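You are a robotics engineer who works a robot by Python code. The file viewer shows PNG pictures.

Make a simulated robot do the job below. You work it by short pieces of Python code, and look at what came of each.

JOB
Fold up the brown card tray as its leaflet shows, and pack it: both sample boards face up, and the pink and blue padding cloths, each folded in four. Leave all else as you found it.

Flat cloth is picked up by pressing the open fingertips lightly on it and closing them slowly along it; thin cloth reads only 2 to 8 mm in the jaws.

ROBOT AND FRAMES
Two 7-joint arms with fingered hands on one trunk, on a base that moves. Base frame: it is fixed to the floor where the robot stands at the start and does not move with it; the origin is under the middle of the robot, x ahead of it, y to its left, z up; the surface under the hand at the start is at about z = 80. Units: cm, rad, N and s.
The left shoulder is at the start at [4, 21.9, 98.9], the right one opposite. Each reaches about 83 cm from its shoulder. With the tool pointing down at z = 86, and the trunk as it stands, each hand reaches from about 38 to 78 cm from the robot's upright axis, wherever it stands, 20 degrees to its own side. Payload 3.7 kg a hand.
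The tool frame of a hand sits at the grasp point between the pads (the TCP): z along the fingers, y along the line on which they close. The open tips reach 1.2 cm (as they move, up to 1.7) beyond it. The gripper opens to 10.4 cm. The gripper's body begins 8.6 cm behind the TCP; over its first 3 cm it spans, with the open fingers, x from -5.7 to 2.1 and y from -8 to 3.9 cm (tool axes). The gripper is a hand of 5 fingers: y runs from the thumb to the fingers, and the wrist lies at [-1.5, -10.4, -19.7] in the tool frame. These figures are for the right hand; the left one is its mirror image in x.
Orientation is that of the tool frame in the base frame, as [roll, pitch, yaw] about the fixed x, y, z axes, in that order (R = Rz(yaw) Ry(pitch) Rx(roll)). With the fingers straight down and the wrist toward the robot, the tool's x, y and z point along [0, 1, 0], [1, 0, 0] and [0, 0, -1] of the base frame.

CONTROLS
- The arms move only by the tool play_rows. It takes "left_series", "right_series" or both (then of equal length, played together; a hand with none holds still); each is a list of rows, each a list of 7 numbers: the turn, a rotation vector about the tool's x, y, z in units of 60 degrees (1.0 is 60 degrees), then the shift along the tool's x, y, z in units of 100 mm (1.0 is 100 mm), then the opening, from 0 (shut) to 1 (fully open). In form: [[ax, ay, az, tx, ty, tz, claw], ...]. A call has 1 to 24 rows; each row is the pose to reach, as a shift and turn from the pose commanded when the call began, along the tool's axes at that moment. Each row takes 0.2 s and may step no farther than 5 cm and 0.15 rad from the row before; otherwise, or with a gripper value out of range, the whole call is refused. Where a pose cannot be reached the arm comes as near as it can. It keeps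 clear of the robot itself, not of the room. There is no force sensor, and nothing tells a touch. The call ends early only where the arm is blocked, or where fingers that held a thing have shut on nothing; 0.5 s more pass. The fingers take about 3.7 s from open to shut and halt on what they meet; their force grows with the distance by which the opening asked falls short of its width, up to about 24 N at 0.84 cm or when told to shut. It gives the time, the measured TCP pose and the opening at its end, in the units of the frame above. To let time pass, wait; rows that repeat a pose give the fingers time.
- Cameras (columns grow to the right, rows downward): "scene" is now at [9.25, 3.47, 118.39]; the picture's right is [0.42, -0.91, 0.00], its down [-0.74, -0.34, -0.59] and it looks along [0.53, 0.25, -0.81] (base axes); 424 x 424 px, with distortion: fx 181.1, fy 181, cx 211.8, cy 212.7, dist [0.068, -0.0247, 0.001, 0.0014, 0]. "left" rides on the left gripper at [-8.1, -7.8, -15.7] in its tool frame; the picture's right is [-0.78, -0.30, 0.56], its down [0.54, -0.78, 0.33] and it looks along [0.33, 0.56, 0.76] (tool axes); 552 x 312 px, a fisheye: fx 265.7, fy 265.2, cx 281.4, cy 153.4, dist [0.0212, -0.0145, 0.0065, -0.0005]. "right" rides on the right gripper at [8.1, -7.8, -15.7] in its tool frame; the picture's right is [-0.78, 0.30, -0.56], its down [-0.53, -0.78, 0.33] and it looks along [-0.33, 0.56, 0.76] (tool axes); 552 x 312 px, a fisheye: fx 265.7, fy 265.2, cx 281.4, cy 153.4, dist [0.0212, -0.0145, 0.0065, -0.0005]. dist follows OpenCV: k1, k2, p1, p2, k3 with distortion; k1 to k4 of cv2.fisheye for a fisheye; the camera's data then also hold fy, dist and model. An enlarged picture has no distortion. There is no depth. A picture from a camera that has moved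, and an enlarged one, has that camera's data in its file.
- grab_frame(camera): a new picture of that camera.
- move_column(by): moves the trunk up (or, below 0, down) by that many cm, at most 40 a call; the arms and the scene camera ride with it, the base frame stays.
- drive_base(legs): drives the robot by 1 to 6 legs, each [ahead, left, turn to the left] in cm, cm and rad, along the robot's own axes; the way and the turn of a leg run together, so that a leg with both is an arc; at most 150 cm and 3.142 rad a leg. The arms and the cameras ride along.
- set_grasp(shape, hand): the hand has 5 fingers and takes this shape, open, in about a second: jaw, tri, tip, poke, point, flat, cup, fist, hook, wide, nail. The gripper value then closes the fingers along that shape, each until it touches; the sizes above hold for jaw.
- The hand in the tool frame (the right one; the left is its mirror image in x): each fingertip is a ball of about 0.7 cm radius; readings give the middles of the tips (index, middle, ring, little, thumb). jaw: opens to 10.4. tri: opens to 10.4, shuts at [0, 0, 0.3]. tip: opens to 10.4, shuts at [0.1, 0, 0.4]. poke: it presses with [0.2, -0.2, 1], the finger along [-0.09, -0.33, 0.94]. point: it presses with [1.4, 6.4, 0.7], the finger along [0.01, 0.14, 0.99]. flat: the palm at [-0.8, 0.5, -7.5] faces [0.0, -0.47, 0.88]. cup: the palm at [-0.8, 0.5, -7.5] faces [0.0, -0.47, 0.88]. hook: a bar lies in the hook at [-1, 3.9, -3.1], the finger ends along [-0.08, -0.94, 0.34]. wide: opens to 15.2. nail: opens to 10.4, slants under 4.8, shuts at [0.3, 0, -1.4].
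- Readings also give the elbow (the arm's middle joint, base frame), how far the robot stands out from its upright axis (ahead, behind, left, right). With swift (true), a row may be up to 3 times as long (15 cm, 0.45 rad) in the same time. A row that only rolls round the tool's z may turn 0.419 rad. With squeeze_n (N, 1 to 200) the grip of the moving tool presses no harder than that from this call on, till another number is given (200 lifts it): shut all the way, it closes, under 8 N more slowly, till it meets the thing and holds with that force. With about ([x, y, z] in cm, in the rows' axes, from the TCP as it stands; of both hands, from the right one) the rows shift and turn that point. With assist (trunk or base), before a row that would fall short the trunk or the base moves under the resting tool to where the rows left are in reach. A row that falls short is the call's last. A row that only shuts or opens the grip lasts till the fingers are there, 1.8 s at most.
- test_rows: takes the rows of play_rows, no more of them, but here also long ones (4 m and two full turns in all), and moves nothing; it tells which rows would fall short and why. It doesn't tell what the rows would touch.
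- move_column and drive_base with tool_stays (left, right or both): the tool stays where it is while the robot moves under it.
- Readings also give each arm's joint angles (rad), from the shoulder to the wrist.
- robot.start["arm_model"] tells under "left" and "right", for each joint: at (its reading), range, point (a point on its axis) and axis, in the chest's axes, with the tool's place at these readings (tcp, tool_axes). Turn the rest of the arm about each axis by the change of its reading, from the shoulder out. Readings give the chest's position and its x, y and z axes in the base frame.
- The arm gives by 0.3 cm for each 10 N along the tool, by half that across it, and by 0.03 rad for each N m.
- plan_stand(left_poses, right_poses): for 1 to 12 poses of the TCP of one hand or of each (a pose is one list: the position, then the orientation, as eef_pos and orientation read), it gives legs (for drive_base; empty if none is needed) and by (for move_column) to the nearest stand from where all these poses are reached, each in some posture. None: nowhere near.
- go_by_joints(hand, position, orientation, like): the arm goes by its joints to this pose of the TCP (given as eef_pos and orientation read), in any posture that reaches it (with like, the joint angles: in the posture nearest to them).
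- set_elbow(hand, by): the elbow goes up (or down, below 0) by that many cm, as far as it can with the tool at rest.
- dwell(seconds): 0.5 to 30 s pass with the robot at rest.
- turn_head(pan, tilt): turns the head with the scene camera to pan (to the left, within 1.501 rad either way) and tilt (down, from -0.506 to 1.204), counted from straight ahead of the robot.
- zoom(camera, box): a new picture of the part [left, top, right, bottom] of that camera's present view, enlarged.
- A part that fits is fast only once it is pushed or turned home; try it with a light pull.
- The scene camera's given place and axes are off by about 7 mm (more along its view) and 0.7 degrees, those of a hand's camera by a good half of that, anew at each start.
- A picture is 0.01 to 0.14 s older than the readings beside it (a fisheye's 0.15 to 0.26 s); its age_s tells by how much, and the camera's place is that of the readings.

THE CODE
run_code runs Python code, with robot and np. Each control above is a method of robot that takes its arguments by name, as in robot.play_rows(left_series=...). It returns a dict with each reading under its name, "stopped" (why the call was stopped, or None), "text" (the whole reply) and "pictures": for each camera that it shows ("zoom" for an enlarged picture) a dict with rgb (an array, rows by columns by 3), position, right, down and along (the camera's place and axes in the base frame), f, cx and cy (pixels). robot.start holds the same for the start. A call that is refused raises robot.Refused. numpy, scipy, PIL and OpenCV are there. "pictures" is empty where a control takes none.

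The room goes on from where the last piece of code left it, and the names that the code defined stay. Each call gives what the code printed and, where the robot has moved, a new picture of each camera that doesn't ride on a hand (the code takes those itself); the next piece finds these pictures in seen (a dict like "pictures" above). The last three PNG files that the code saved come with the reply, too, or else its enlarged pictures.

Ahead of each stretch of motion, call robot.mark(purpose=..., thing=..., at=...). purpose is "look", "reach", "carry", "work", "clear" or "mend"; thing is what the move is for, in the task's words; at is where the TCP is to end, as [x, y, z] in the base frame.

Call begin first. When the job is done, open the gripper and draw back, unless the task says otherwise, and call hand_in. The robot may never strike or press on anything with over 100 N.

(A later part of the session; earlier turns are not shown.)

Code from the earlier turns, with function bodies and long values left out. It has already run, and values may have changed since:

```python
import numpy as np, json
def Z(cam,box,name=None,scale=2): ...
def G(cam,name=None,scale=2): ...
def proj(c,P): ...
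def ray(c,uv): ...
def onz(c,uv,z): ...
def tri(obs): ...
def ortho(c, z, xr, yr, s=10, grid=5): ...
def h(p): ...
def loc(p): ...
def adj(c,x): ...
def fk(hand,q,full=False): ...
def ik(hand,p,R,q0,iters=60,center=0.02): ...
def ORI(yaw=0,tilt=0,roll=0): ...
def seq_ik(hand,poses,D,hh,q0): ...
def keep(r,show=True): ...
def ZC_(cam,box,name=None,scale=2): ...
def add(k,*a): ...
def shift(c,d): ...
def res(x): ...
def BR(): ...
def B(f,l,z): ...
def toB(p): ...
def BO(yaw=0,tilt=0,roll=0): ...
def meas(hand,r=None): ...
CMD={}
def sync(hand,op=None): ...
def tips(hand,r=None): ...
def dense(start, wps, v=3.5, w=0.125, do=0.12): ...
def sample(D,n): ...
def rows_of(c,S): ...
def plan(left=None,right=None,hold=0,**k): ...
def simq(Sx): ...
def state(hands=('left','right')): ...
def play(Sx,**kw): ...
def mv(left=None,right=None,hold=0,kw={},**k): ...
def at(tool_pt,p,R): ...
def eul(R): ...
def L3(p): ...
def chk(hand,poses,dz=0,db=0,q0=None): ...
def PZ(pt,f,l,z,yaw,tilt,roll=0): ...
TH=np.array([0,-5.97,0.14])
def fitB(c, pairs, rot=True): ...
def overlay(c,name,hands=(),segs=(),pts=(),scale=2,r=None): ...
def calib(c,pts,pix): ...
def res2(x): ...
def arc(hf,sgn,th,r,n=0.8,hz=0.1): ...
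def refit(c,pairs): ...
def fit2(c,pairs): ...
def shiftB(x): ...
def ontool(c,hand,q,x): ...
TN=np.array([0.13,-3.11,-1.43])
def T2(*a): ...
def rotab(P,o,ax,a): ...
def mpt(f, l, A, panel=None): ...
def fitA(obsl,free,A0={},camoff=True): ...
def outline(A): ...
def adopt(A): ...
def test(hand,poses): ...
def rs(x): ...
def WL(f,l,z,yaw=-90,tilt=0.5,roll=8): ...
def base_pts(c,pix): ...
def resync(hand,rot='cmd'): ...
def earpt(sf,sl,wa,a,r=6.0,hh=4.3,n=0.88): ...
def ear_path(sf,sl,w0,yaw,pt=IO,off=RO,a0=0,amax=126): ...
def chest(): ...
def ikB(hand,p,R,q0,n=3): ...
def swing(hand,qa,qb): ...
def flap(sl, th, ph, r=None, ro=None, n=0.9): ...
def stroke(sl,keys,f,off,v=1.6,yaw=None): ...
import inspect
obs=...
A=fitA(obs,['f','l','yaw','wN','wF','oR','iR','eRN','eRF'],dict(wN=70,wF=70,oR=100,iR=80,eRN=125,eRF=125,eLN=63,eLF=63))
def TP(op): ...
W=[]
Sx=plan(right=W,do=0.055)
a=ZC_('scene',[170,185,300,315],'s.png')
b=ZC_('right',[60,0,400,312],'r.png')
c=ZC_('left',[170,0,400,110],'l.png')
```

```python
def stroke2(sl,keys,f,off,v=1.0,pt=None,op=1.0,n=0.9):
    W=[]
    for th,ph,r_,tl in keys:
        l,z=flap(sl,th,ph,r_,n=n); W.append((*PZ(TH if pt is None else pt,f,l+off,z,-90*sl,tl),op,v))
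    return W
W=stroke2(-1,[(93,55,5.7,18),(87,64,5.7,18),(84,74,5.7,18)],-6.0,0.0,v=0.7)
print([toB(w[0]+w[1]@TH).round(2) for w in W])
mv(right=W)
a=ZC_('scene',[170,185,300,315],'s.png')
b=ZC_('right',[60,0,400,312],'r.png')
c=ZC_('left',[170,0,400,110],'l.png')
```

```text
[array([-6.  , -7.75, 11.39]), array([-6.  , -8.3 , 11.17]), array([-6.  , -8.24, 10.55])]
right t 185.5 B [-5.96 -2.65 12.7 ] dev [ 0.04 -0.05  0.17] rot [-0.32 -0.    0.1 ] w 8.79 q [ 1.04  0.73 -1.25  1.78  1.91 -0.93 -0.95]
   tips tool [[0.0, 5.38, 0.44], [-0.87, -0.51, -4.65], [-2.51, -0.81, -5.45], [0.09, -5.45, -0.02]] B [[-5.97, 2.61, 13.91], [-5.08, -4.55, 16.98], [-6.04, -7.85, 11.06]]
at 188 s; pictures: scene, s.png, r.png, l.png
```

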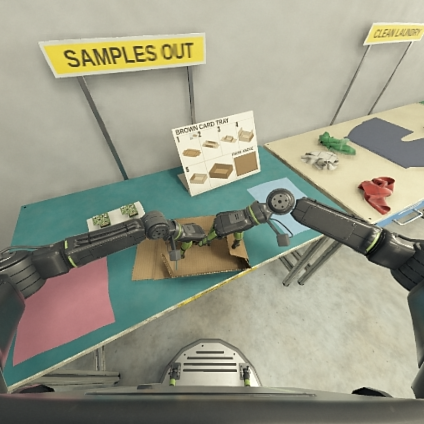

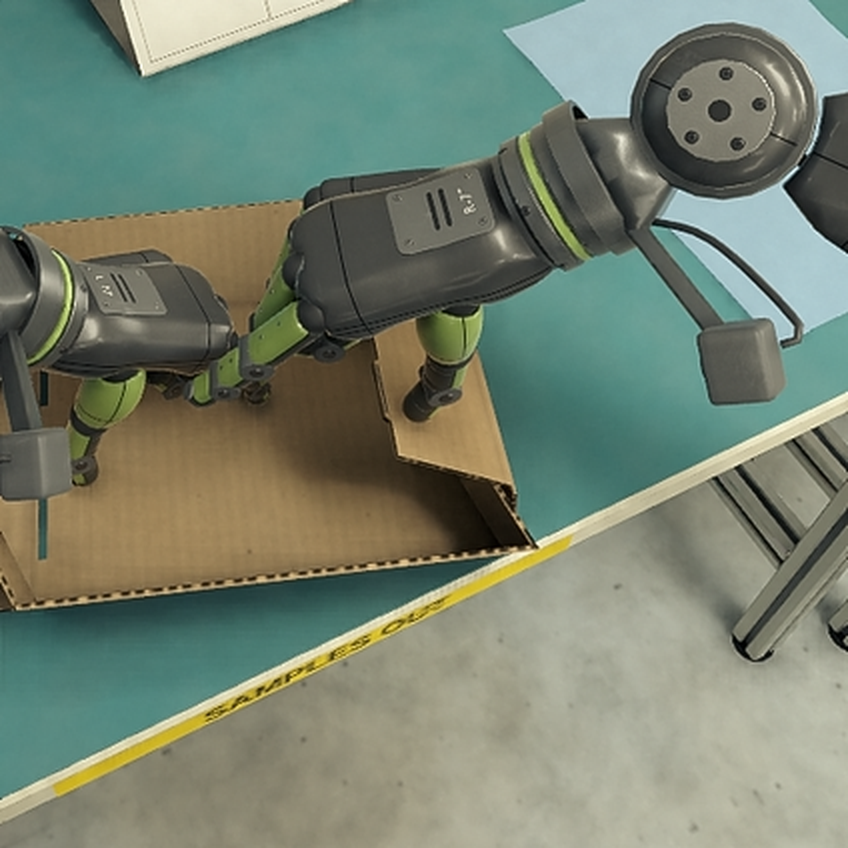

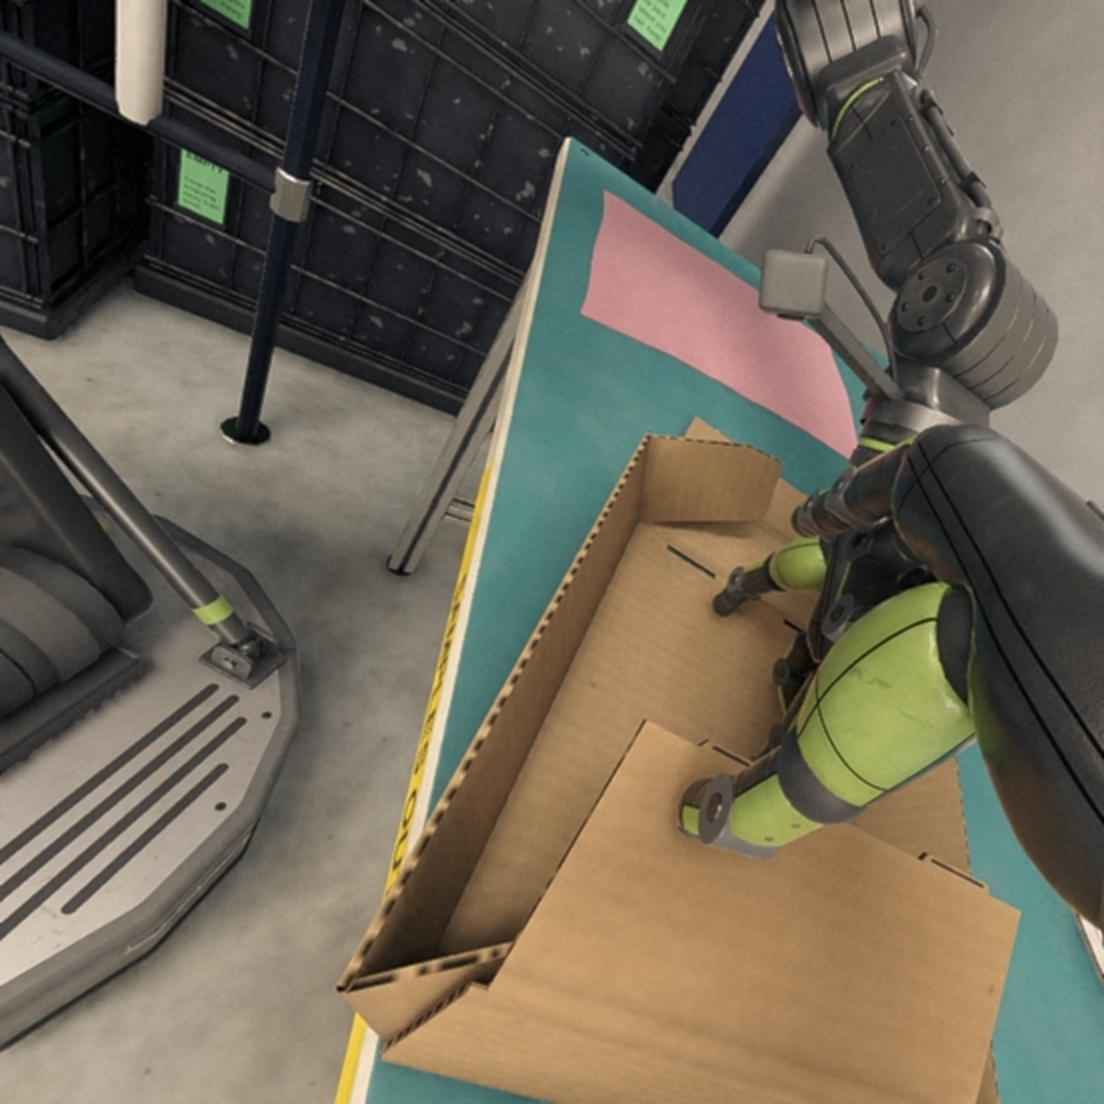

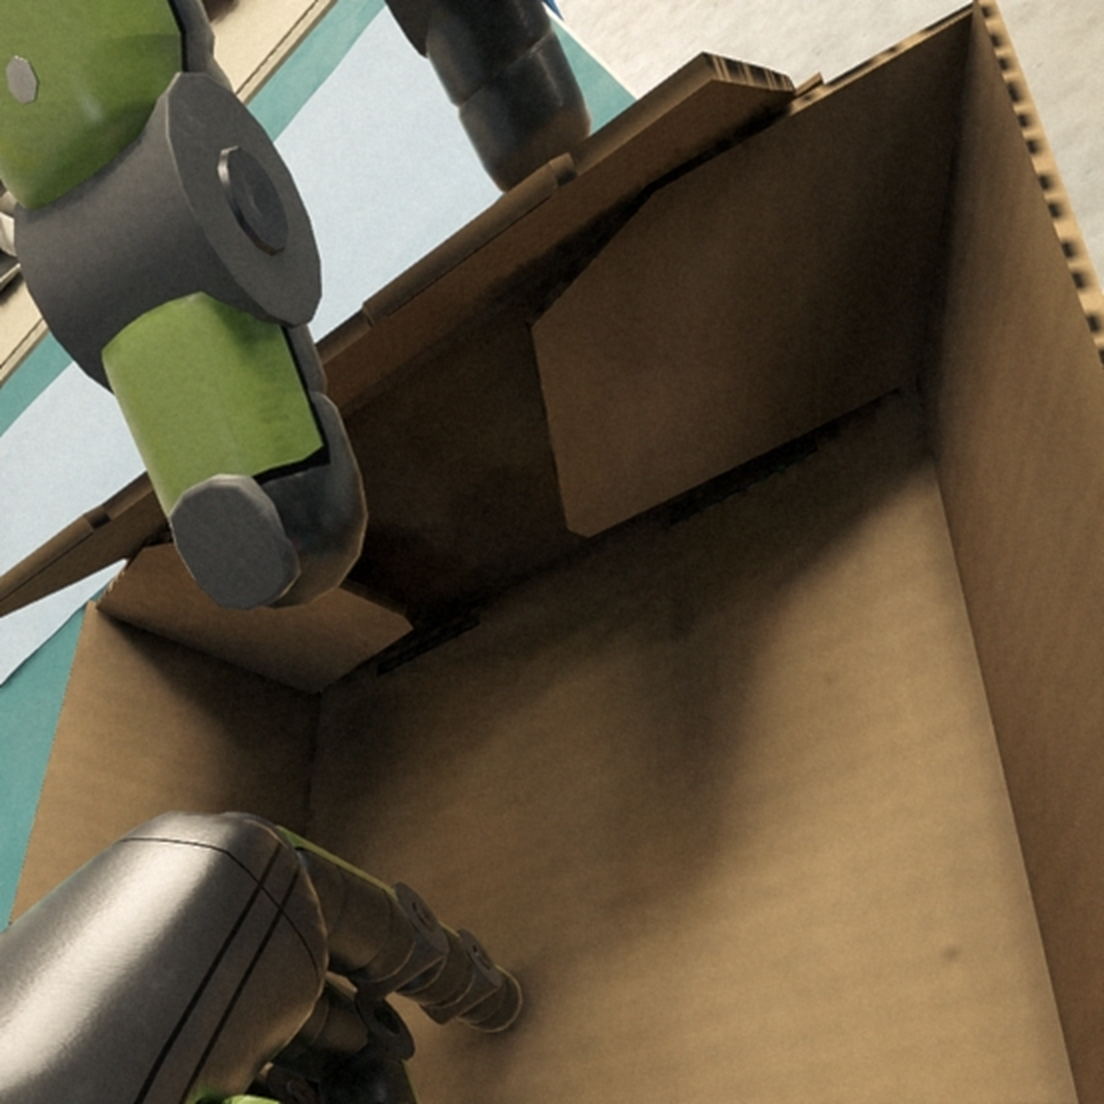

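```python
p,R=meas('right')
def tool_on_plane(c,uv,x):
    o=R.T@(c['position']-p); d=R.T@np.array(ray(c,h(uv))).reshape(-1)[-3:]
    return o+d*(x-o[0])/d[0]
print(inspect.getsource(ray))
for x in (0.9,1.1,1.3):
    print(x,'thumb IP .45',tool_on_plane(b,(735,795),x).round(2),'open',tool_on_plane(b,(715,803),x).round(2))
print('nail .45',tool_on_plane(b,(738,742),0.6).round(2))
print('tri open IP',R.T@(np.array(tri([(a,h((447,396))),(b,h((715,803)))])).reshape(-1)[:3]-p) if False else '')
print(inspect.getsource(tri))
d=ZC_('scene',[225,225,265,265],'s.png')
e=ZC_('right',[240,170,340,270],'r.png')
```

```text
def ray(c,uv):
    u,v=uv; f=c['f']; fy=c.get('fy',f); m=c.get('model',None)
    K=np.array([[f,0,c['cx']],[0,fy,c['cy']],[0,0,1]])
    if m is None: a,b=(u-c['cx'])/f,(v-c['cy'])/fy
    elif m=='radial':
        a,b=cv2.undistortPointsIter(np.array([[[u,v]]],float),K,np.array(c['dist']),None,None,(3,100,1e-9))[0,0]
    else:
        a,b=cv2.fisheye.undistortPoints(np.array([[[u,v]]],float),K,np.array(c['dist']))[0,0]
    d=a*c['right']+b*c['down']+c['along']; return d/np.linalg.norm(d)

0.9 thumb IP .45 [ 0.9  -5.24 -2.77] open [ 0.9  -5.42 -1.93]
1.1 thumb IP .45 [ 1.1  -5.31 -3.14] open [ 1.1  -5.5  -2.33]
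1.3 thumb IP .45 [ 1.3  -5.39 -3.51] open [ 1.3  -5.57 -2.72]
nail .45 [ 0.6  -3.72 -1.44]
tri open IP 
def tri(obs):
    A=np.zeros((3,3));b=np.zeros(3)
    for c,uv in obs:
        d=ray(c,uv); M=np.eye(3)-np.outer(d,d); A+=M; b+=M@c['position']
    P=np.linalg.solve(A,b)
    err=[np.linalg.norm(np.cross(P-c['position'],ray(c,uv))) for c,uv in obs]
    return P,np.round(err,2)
at 190 s; pictures: s.png, r.png
```

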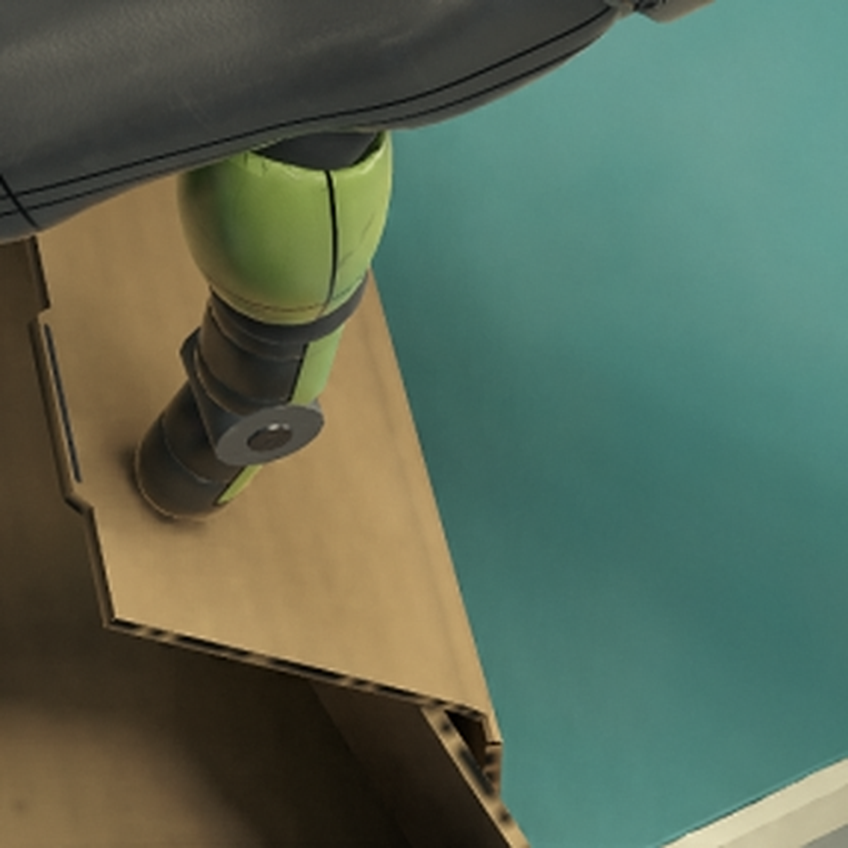

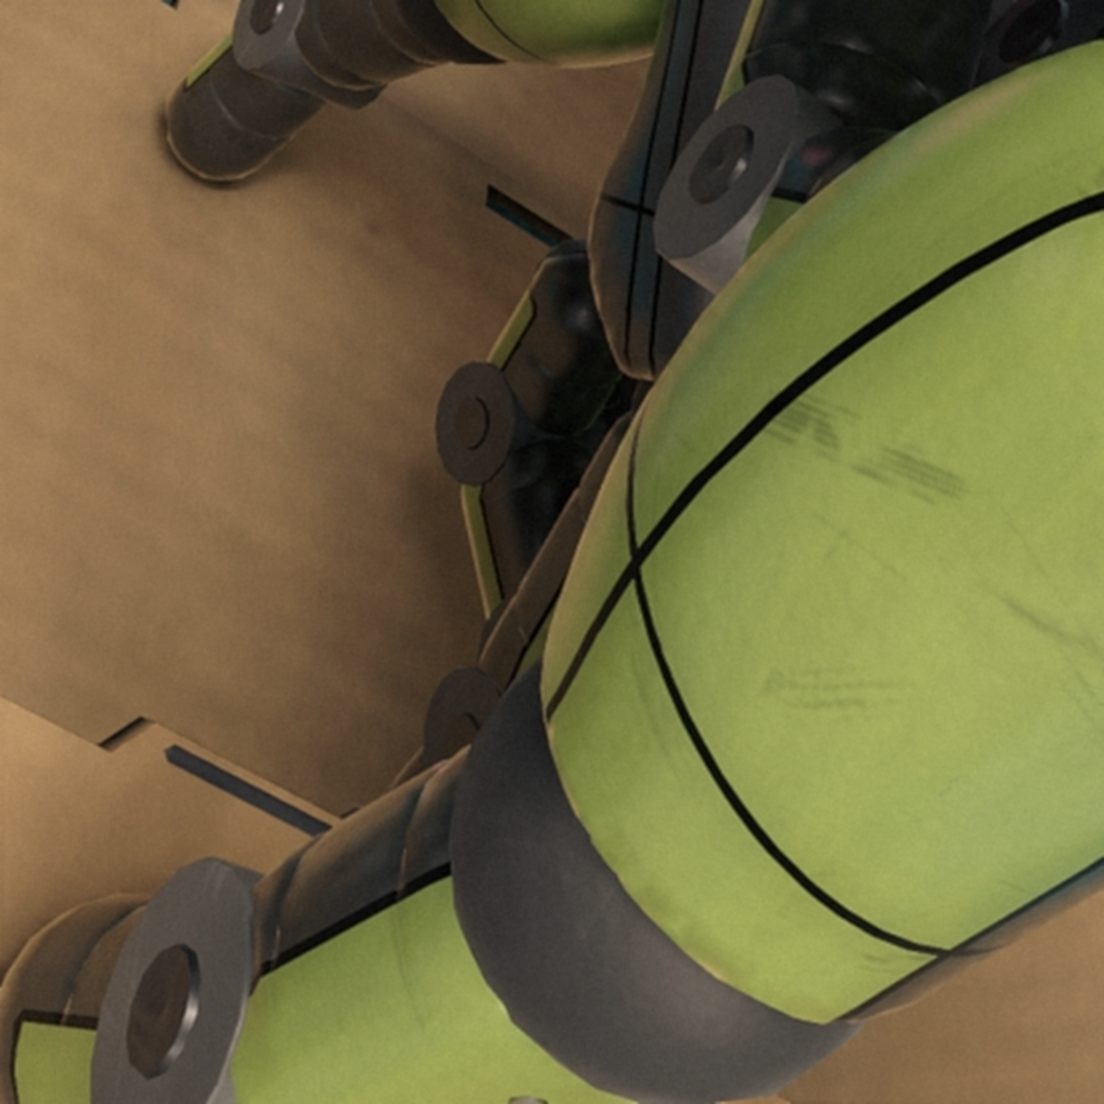

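```python
CP=np.array([0.1,-4.28,-1.25])
def edge(sl,th,ph): return flap(sl,th,ph,6.48,n=0.16)
print([edge(-1,*k).round(2) for k in [(97,52),(92,58),(88,66),(86,75),(86,90),(86,105)]])
W=[]
for op,f_,(l,z),tl in [(0.8,-6.3,(-7.75,10.95),18),(0.6,-6.7,(-7.55,11.15),18),(0.45,-7.0,(-7.3,11.35),19)]:
    W.append((*PZ(TP(op),f_,l,z,90,tl),op))
W.append((*PZ(TN,-7.2,-6.4,11.75,90,20),.45,0.8))
W.append((*PZ(CP,-7.2,-6.1,10.95,90,20),.45,0.8))
for k in [(93,58),(88,67)]:
    l,z=edge(-1,*k); W.append((*PZ(CP,-7.2,l,z-0.1,90,20),.45,0.6))
Sx=plan(right=W,do=0.055); simq(Sx)
robot.mark(purpose='work',thing='right inner wall of the tray',at=[float(x) for x in W[-1][0]])
play(Sx); state(('right',))
a=ZC_('scene',[170,185,300,315],'s.png')
b=ZC_('right',[60,0,400,312],'r.png')
c=ZC_('left',[170,0,400,110],'l.png')
```

```text
[array([-6.13, 11.03]), array([-6.69, 10.99]), array([-6.95, 10.6 ]), array([-6.85,  9.85]), array([-6.4 ,  8.15]), array([-6.4 ,  6.39])]
right 15 min margin 0.69 at 12 [ 0.8   0.68 -1.    1.78  1.78 -1.04 -0.97]
right t 194.1 B [-7.06 -2.48 10.72] dev [ 0.04 -0.03  0.04] rot [-0.2  -0.11  0.16] w 4.76 q [ 0.96  0.74 -1.23  1.79  1.92 -0.9  -1.02]
   tips tool [[0.08, 2.95, -1.27], [-0.87, -0.51, -4.65], [-2.46, -0.73, -5.57], [0.11, -3.11, -1.42]] B [[-7.15, -0.14, 12.91], [-6.19, -4.53, 14.92], [-7.16, -5.89, 11.0]]
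at 196 s; pictures: scene, s.png, r.png, l.png
```

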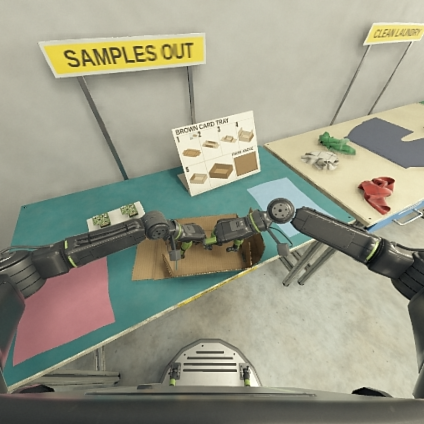

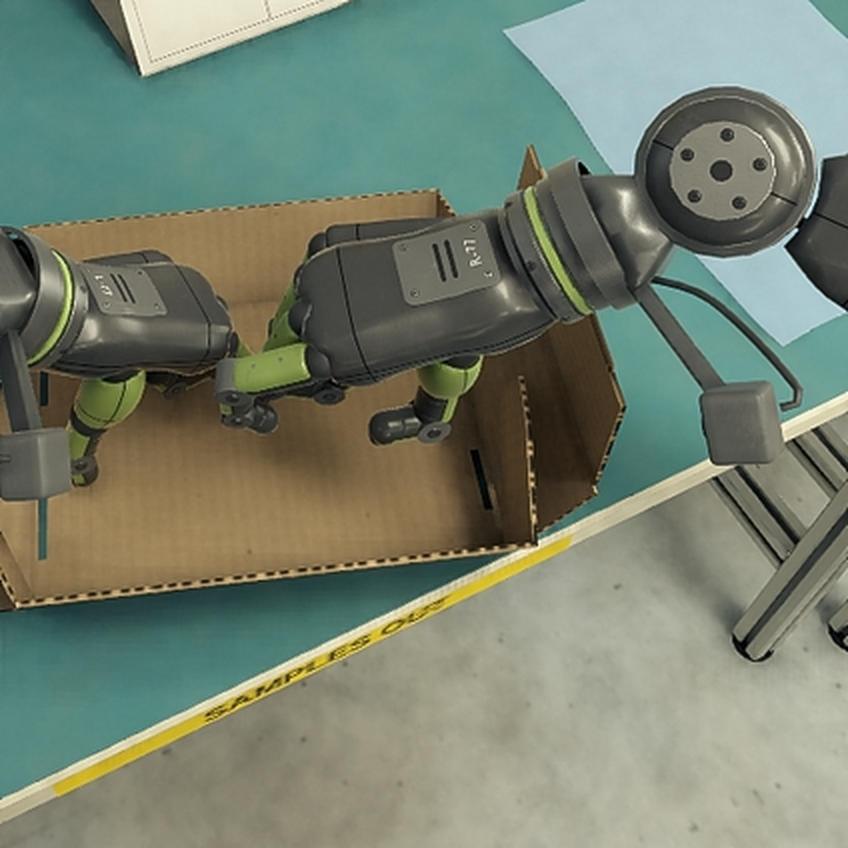

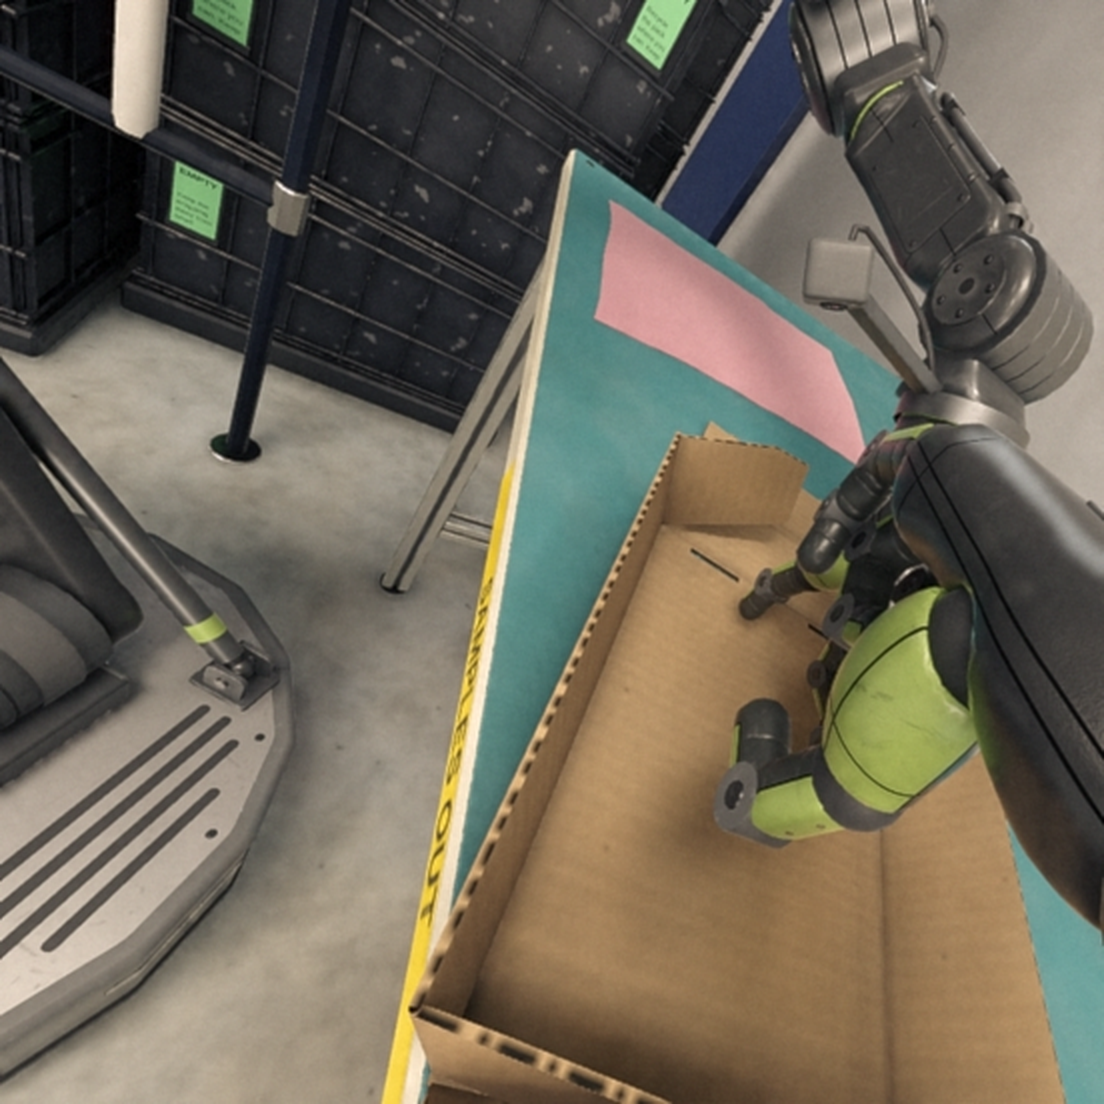

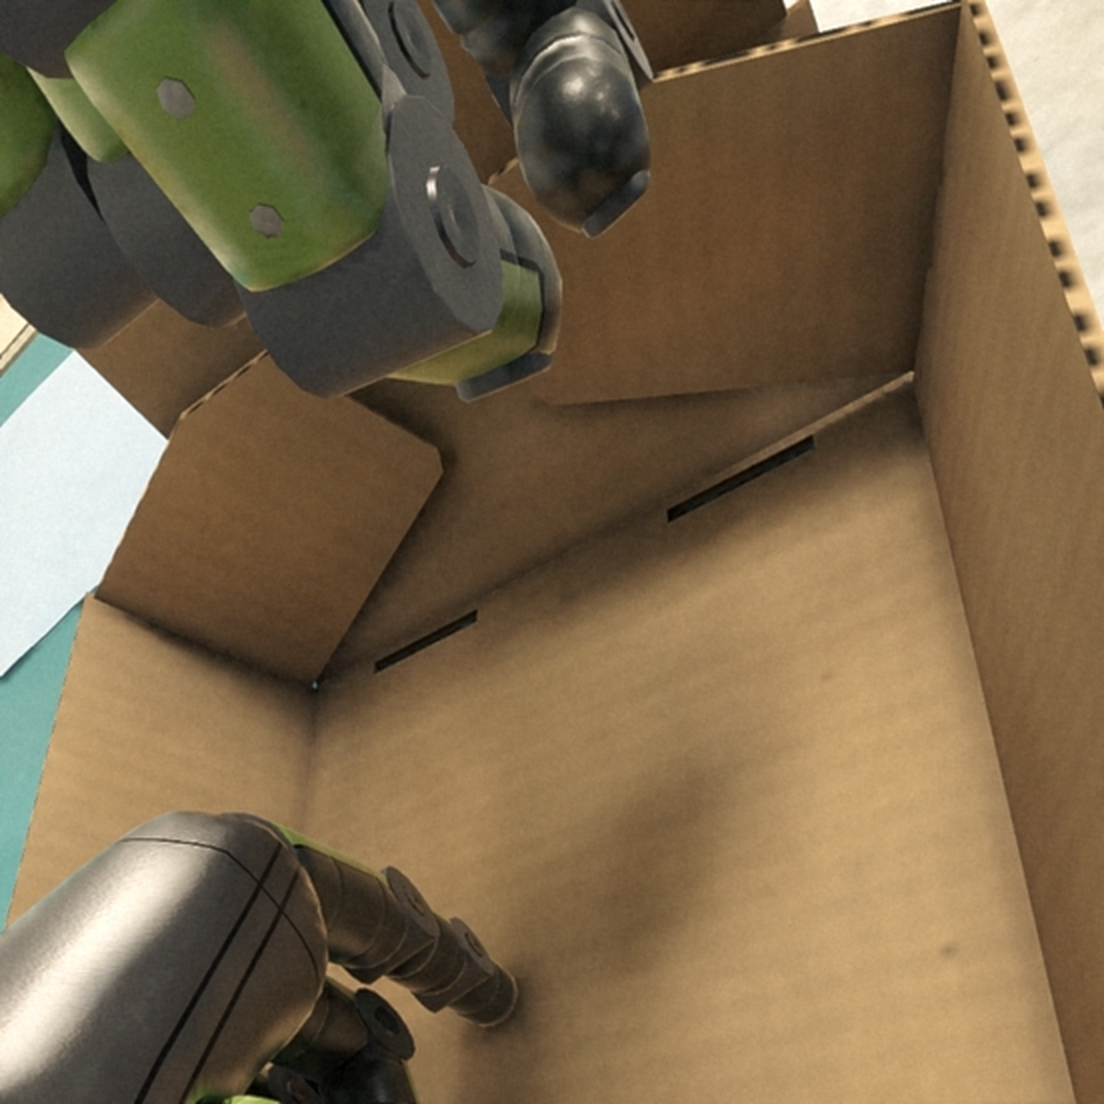

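```python
obs=[((-15.65,-12.55,'wall'),a,(536,544)),((-15.65,12.55,'wall'),a,(19,606)),((15.65,-12.55,'wall'),a,(438,190)),
((-8.3,-26.83,'end'),a,(626,408)),((8.3,-26.83,'end'),a,(531,146)),((-9.05,-19.69,'end'),a,(597,494)),((-15.05,-18.45,'ear'),a,(531,425)),((-13.9,-20.95,'ear'),a,(522,377)),
((-15.65,-12.55,'wall'),b,(413,1008)),((-15.65,12.55,'wall'),b,(677,434)),((-9,12.55,'base'),b,(662,523)),
((-15.65,-12.55,'wall'),c,(968,2)),((-9.05,-19.69,'end'),c,(808,3)),
((9.25,-20.55,'ear'),c,(442,472)),((15.05,-18.45,'ear'),c,(180,418)),((-9.25,-20.55,'ear'),c,(555,405)),((-9,-12.55,'base'),c,(915,378)),((9,-12.55,'base'),c,(315,686))]
A=fitA(obs,['f','l','yaw','wN','wF','oR','iR','eRN','eRF'],dict(wN=70,wF=70,oR=50,iR=30,eRN=80,eRF=80,eLN=63,eLF=63))
print([toB(mpt(0,-L_,A,'end')).round(2) for L_ in (19.69,20.36,26.83)])
W=[(B(-7,-4,14.5),BO(90,20),.45),(B(-6,-11,16.5),BO(90,26),.45)]
Sx=plan(right=W); simq(Sx)
FP=np.array([-1.5,0.5+0.88*6,-7.5+0.47*6])
print(chk('right',[PZ(FP,-4,l,z,90,t) for l,z,t in [(-16,13,50),(-12,12.3,45),(-8.5,10.8,28),(-7,8.5,20),(-7,7.4,18)]]))
```

```text
{'wN': 67.45, 'wF': 68.35, 'oR': 57.6, 'iR': 34.48, 'eRN': 82.2, 'eRF': 79.14, 'eLN': 63.0, 'eLF': 63.0, 'f': 0.09, 'l': 0.02, 'yaw': -0.29} rms 1.53 off [[-0.18, -0.13, -0.24], [0.01, 0.03, -0.06], [0.15, 0.1, -0.67]]
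[array([  0.  , -16.47,   5.98]), array([  0.  , -16.65,   6.62]), array([  0.  , -16.41,  13.09])]
right 4 min margin 0.67 at 0 [ 0.87  0.88 -0.94  1.72  2.15 -1.14 -1.2 ]
(['0.34', '0.43', '0.61', '0.69', '0.72'], array([ 0.54,  0.63, -0.73,  1.48,  1.73, -1.26, -1.35]))
at 196 s; pictures: none, as the robot has not moved
```

```python
adopt(A) if False else None
A0={k:A[k] for k in('f','l','yaw')}
def earP(w,e,d=5.0,hg=4.2): return toB(mpt(-(9+hg),12.55+d,dict(A0,wN=w,eLN=e),'ear'))
print([earP(*k).round(2) for k in [(67.5,63),(78,70),(90,80)]])
NP=np.array([0,0,-1.4])
def FJ(op): return np.array([0,0.7+5.2*op,0.38])
def TJ(op): return np.array([0,-0.8-5.2*op,0.25])
e0=earP(67.5,63)
WLf=[(B(0,4.7,6),BO(-70,0),0.9),(*PZ(NP,-3,9,10.5,-68,0),0.5),(*PZ(NP,e0[0],e0[1],10,-66,0),0.33)]
WR=[(B(-7,-3.5,14.5),BO(90,20),.45),(B(-5,-11,16.5),BO(86,25),.45),(B(-2,-23.5,15.5),BO(80,33),.45)]
Sx=plan(left=WLf,right=WR); simq(Sx)
print(robot.test_rows(left_series=rows_of(CMD['left'],Sx['left']),right_series=rows_of(CMD['right'],Sx['right']))['text'])
print(chk('left',[PZ(NP,*earP(w,e),y,0) for w,e,y in[(67.5,63,-66),(90,80,-78)]]))
K=[(58,34,4.9,80,33,.6),(75,40,4.9,84,32,.6),(90,48,4.9,88,29,.6),(90,70,4.9,90,24,.58),(90,95,4.8,90,18,.54),(90,120,4.7,90,11,.44),(90,150,4.5,90,2,.28),(90,180,4.3,90,-3,.1)]
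for th,ph,r_,yw,tl,op in K:
    l,z=flap(-1,th,ph,r_); p_,R_=PZ(FJ(op),-0.5,l,z,yw,tl); print(th,ph,np.round([l,z],2),'thumb',toB(p_+R_@TJ(op)).round(2))
print(chk('right',[PZ(FJ(op),-0.5,*flap(-1,th,ph,r_),yw,tl) for th,ph,r_,yw,tl,op in K]))
```

```text
[array([-6.33, 14.87,  5.75]), array([-5.12, 14.31,  5.25]), array([-3.92, 13.46,  4.36])]
left 8 min margin 0.31 at 7 [ 0.9   1.07 -1.22  2.17  1.16 -0.89  0.03]
right 8 min margin 0.58 at 7 [ 0.7   0.91 -0.63  1.37  2.25 -1.37 -1.42]
every row is in reach
left fingertips at the last pose, as now bent (base frame): [[33.3, 30.8, 87.9], [33.4, 36.4, 93.0], [35.0, 36.9, 93.8], [36.1, 37.1, 94.4], [31.6, 41.5, 88.2]]
right fingertips at the last pose, as now bent (base frame): [[26.6, -0.6, 97.9], [25.4, -5.2, 98.9], [26.5, -6.6, 99.5], [27.3, -7.4, 100.0], [24.3, -5.2, 94.7]]
(['0.38', '0.58'], array([ 0.79,  0.92, -1.18,  1.91,  1.32, -0.88, -0.42]))
58 34 [-17.35  11.57] thumb [ -1.64 -23.82   7.46]
75 40 [-13.27  12.29] thumb [ -1.19 -19.87   8.3 ]
90 48 [-9.5 11.6] thumb [ -0.74 -16.32   7.96]
90 70 [-8.13 10.11] thumb [ -0.5  -15.06   7.17]
90 95 [-7.46  7.98] thumb [ -0.5  -14.27   5.9 ]
90 120 [-7.72  5.81] thumb [ -0.5  -13.71   4.78]
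90 150 [-9.14  3.78] thumb [ -0.5  -13.56   3.76]
90 180 [-11.25   2.76] thumb [ -0.5  -13.78   3.02]
(['0.58', '0.54', '0.56', '0.59', '0.65', '0.69', '0.72', '0.73'], array([ 0.94,  0.61, -1.11,  1.44,  1.57, -1.24, -1.07]))
at 199 s; pictures: scene
```

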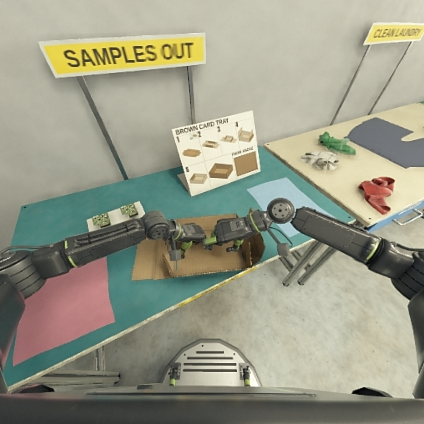

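```python
robot.mark(purpose='reach',thing='near left ear (left hand) and right end flap (right hand)',at=[float(x) for x in WLf[-1][0]])
play(Sx,squeeze_n=200); state()
keep(robot.set_grasp(shape='jaw',hand='right')); CMD['right'][2]=1.0
resync('right'); resync('left'); state()
a=ZC_('scene',[150,175,300,325],'s.png')
b=ZC_('right',[60,0,400,312],'r.png')
c=ZC_('left',[150,0,500,312],'l.png')
```

```text
left t 201.7 B [-6.29 14.76  8.64] dev [ 0.04 -0.11  0.04] rot [-0.01  0.25  0.14] w 3.42 q [ 0.96  1.08 -1.29  2.18  1.15 -0.87  0.06]
   tips tool [[-0.19, 2.46, -1.46], [0.96, -0.42, -4.62], [2.54, -0.69, -5.5], [-0.18, -2.51, -1.56]] B [[-5.45, 12.43, 10.1], [-5.56, 15.53, 13.26], [-7.47, 16.97, 10.2]]
right t 201.7 B [ -1.95 -23.46  15.54] dev [0.05 0.04 0.04] rot [-0.05 -0.17  0.25] w 4.76 q [ 0.86  1.01 -0.93  1.37  2.44 -1.27 -1.53]
   tips tool [[0.08, 2.95, -1.27], [-0.87, -0.51, -4.65], [-2.46, -0.73, -5.57], [0.11, -3.11, -1.42]] B [[-1.74, -21.69, 18.21], [-1.61, -26.52, 19.17], [-2.63, -26.78, 15.04]]
right resync [0.12 0.19 0.25]
left resync [ 0.02 -0.01 -0.03]
left t 202.6 B [-6.29 14.76  8.64] dev [ 0.02 -0.11  0.07] rot [-0.01  0.25  0.14] w 3.42 q [ 0.96  1.08 -1.29  2.18  1.15 -0.87  0.06]
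   tips tool [[-0.19, 2.46, -1.46], [0.96, -0.42, -4.62], [2.54, -0.69, -5.5], [-0.18, -2.51, -1.56]] B [[-5.45, 12.43, 10.1], [-5.56, 15.53, 13.26], [-7.47, 16.97, 10.2]]
right t 202.6 B [ -1.97 -23.5   15.53] dev [-0.09 -0.19 -0.22] rot [-0.05 -0.17  0.25] w 9.22 q [ 0.85  1.01 -0.93  1.37  2.44 -1.27 -1.53]
   tips tool [[0.62, 5.78, 0.33], [-1.09, 5.17, 0.45], [-2.72, 5.31, 0.04], [0.11, -5.78, 0.15]] B [[-1.74, -18.44, 18.4], [-0.13, -19.17, 17.97], [-2.88, -28.18, 12.26]]
at 205 s; pictures: scene, s.png, r.png, l.png
```

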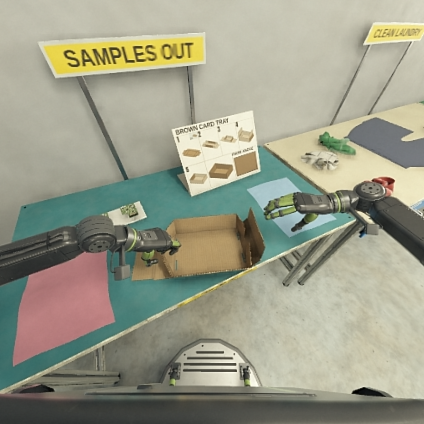

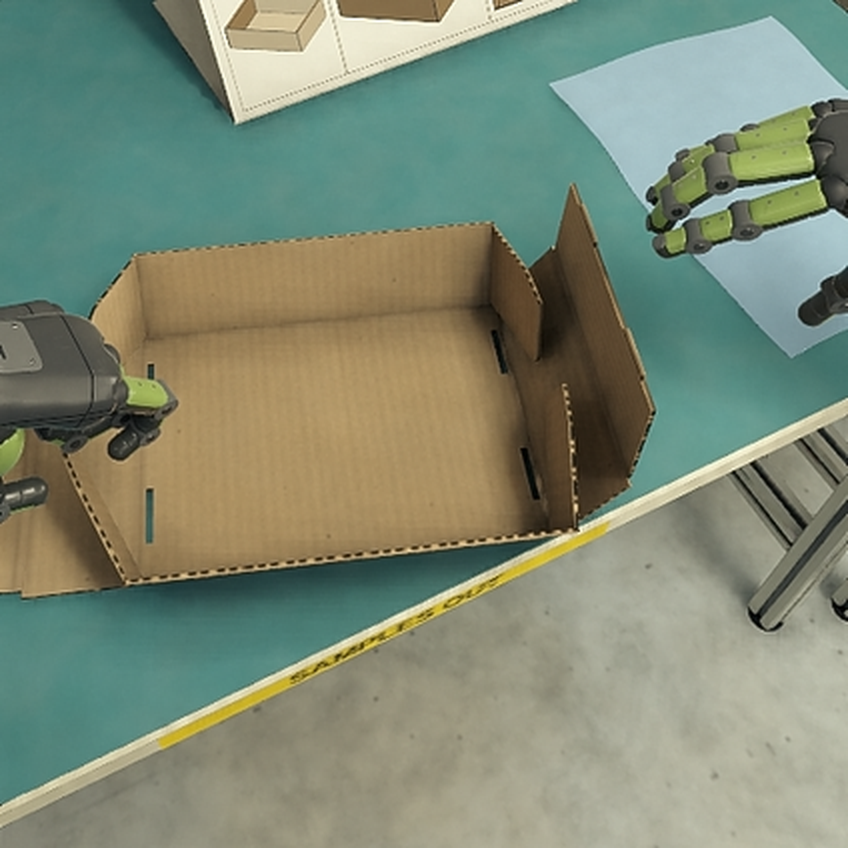

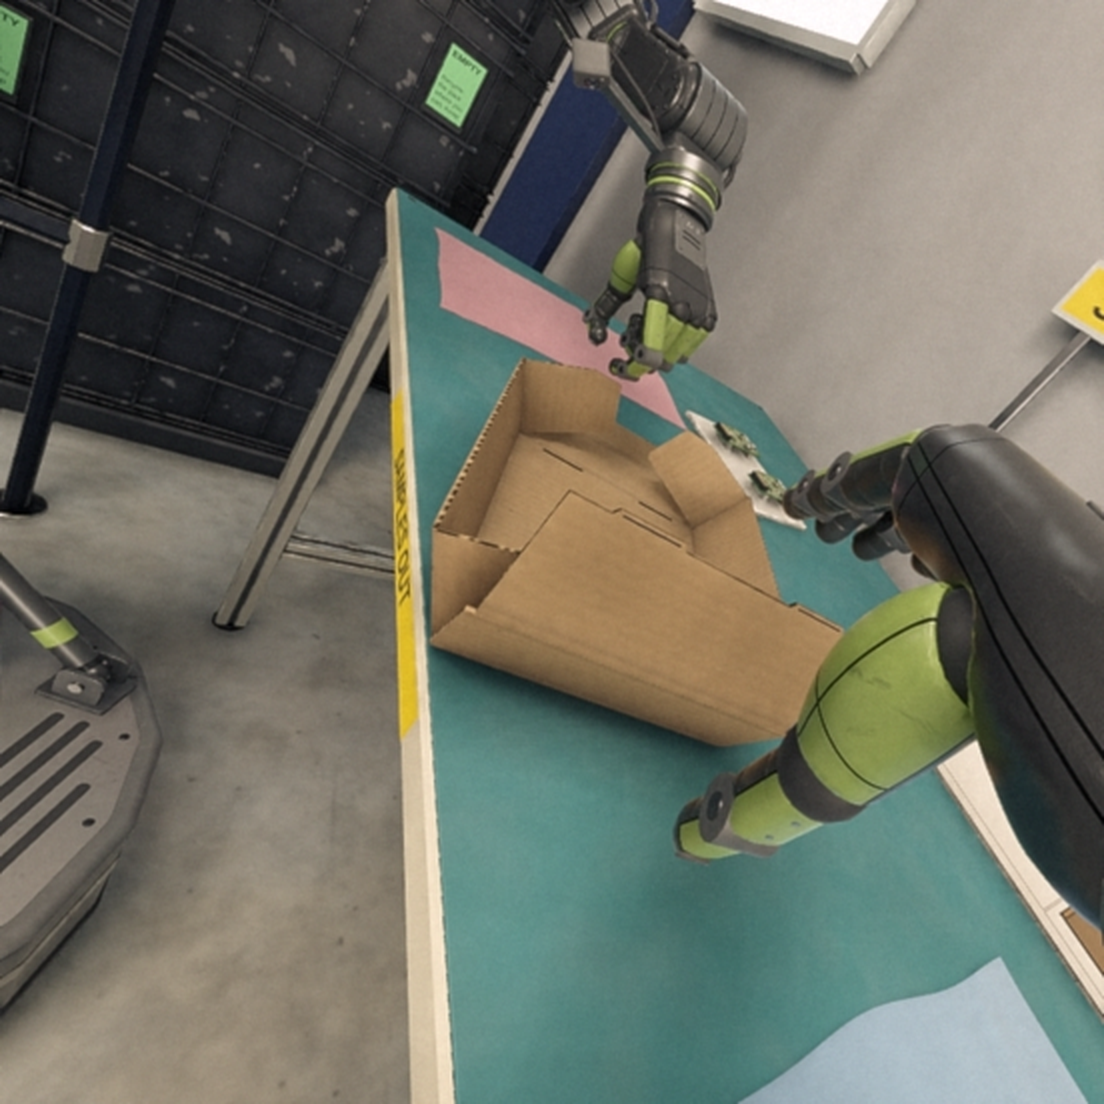

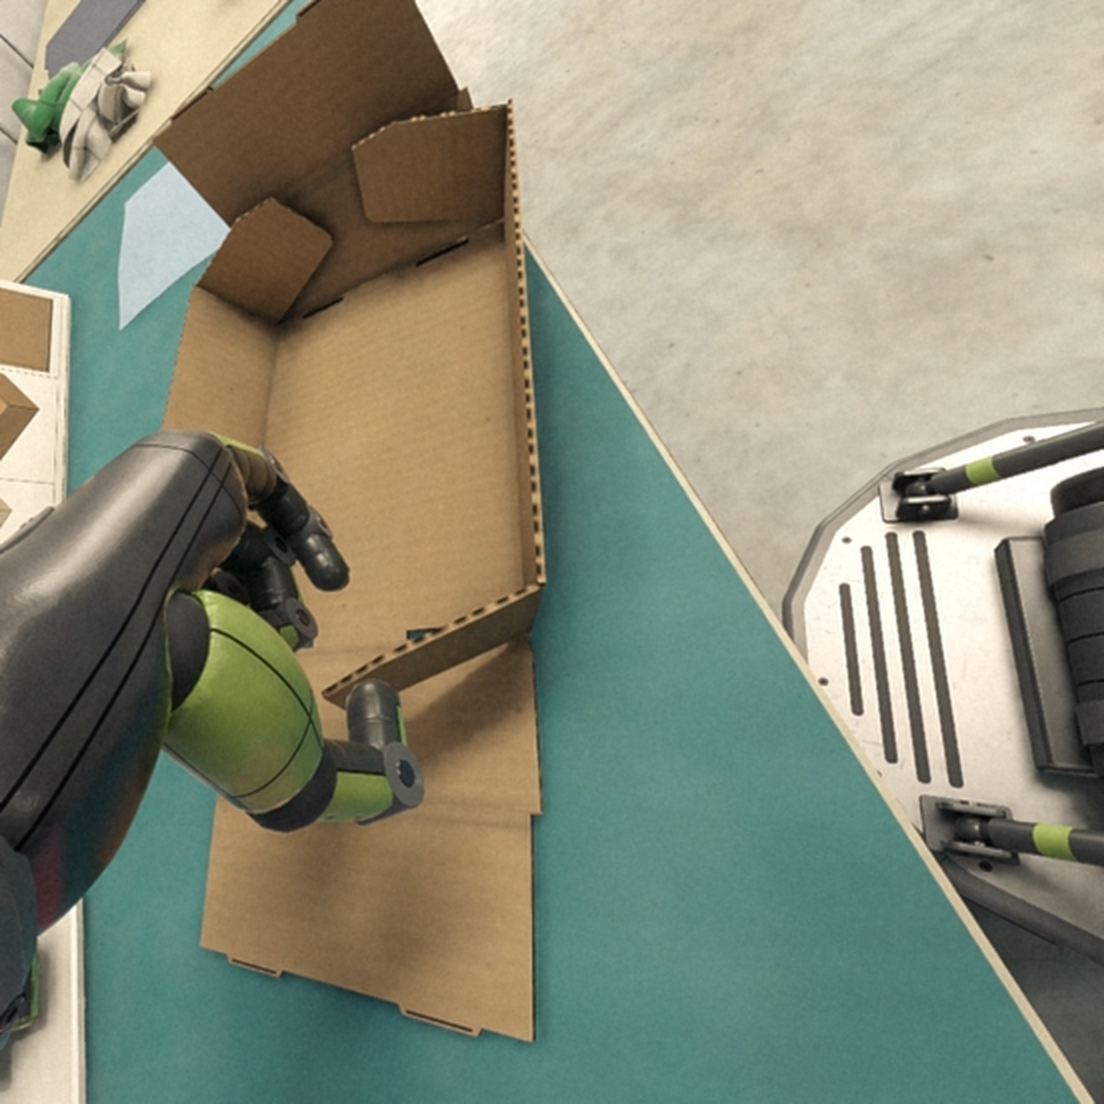

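```python
CMD['right'][0]=B(-2,-23.5,15.5)
obs=[((-15.65,-12.55,'wall'),a,(576,529)),((-15.65,12.55,'wall'),a,(126,584)),((15.65,-12.55,'wall'),a,(493,223)),((15.65,12.55,'wall'),a,(135,255)),
((-8.3,-26.83,'end'),a,(655,412)),((8.3,-26.83,'end'),a,(574,184)),((-9.05,-19.69,'end'),a,(630,487)),((-9.05,19.69,'end'),a,(22,599)),
((-15.65,-12.55,'wall'),b,(435,527)),((-15.65,12.55,'wall'),b,(523,359)),((-8.3,-26.83,'end'),b,(571,491)),((-9.05,-12.81,'end'),b,(431,644)),((9.05,-12.81,'end'),b,(722,746)),((-13.9,20.95,'ear'),b,(620,385)),((13.9,20.95,'ear'),b,(650,458)),
((-15.65,-12.55,'wall'),c,(510,101)),((-15.65,12.55,'wall'),c,(543,584)),((15.65,-12.55,'wall'),c,(195,285)),((-13.9,20.95,'ear'),c,(324,694)),((-8.3,26.83,'end'),c,(534,1041)),((8.3,26.83,'end'),c,(201,946)),((-9.05,19.69,'end'),c,(541,813)),((9,-12.55,'base'),c,(278,324))]
A=fitA(obs,['f','l','yaw','wN','wF','oR','iR','eLN','eLF'],A)
A0={k:A[k] for k in('f','l','yaw')}
overlay(c,'l.png',('left',),outline(A),[B(*earP(A['wN'],A['eLN']))]); overlay(b,'r.png',('left','right'),outline(A),[B(*earP(A['wN'],A['eLN']))])
print(earP(A['wN'],A['eLN']))
```

```text
{'wN': 67.78, 'wF': 71.41, 'oR': 59.5, 'iR': 31.47, 'eRN': 82.2, 'eRF': 79.14, 'eLN': 66.43, 'eLF': 108.57, 'f': 0.04, 'l': 0.05, 'yaw': -0.16} rms 2.88 off [[-0.23, -0.15, -0.17], [0.08, -0.05, -0.06], [0.06, 0.22, -0.25]]
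[-6.27 14.62  5.78]
at 205 s; pictures: l.png, r.png
```

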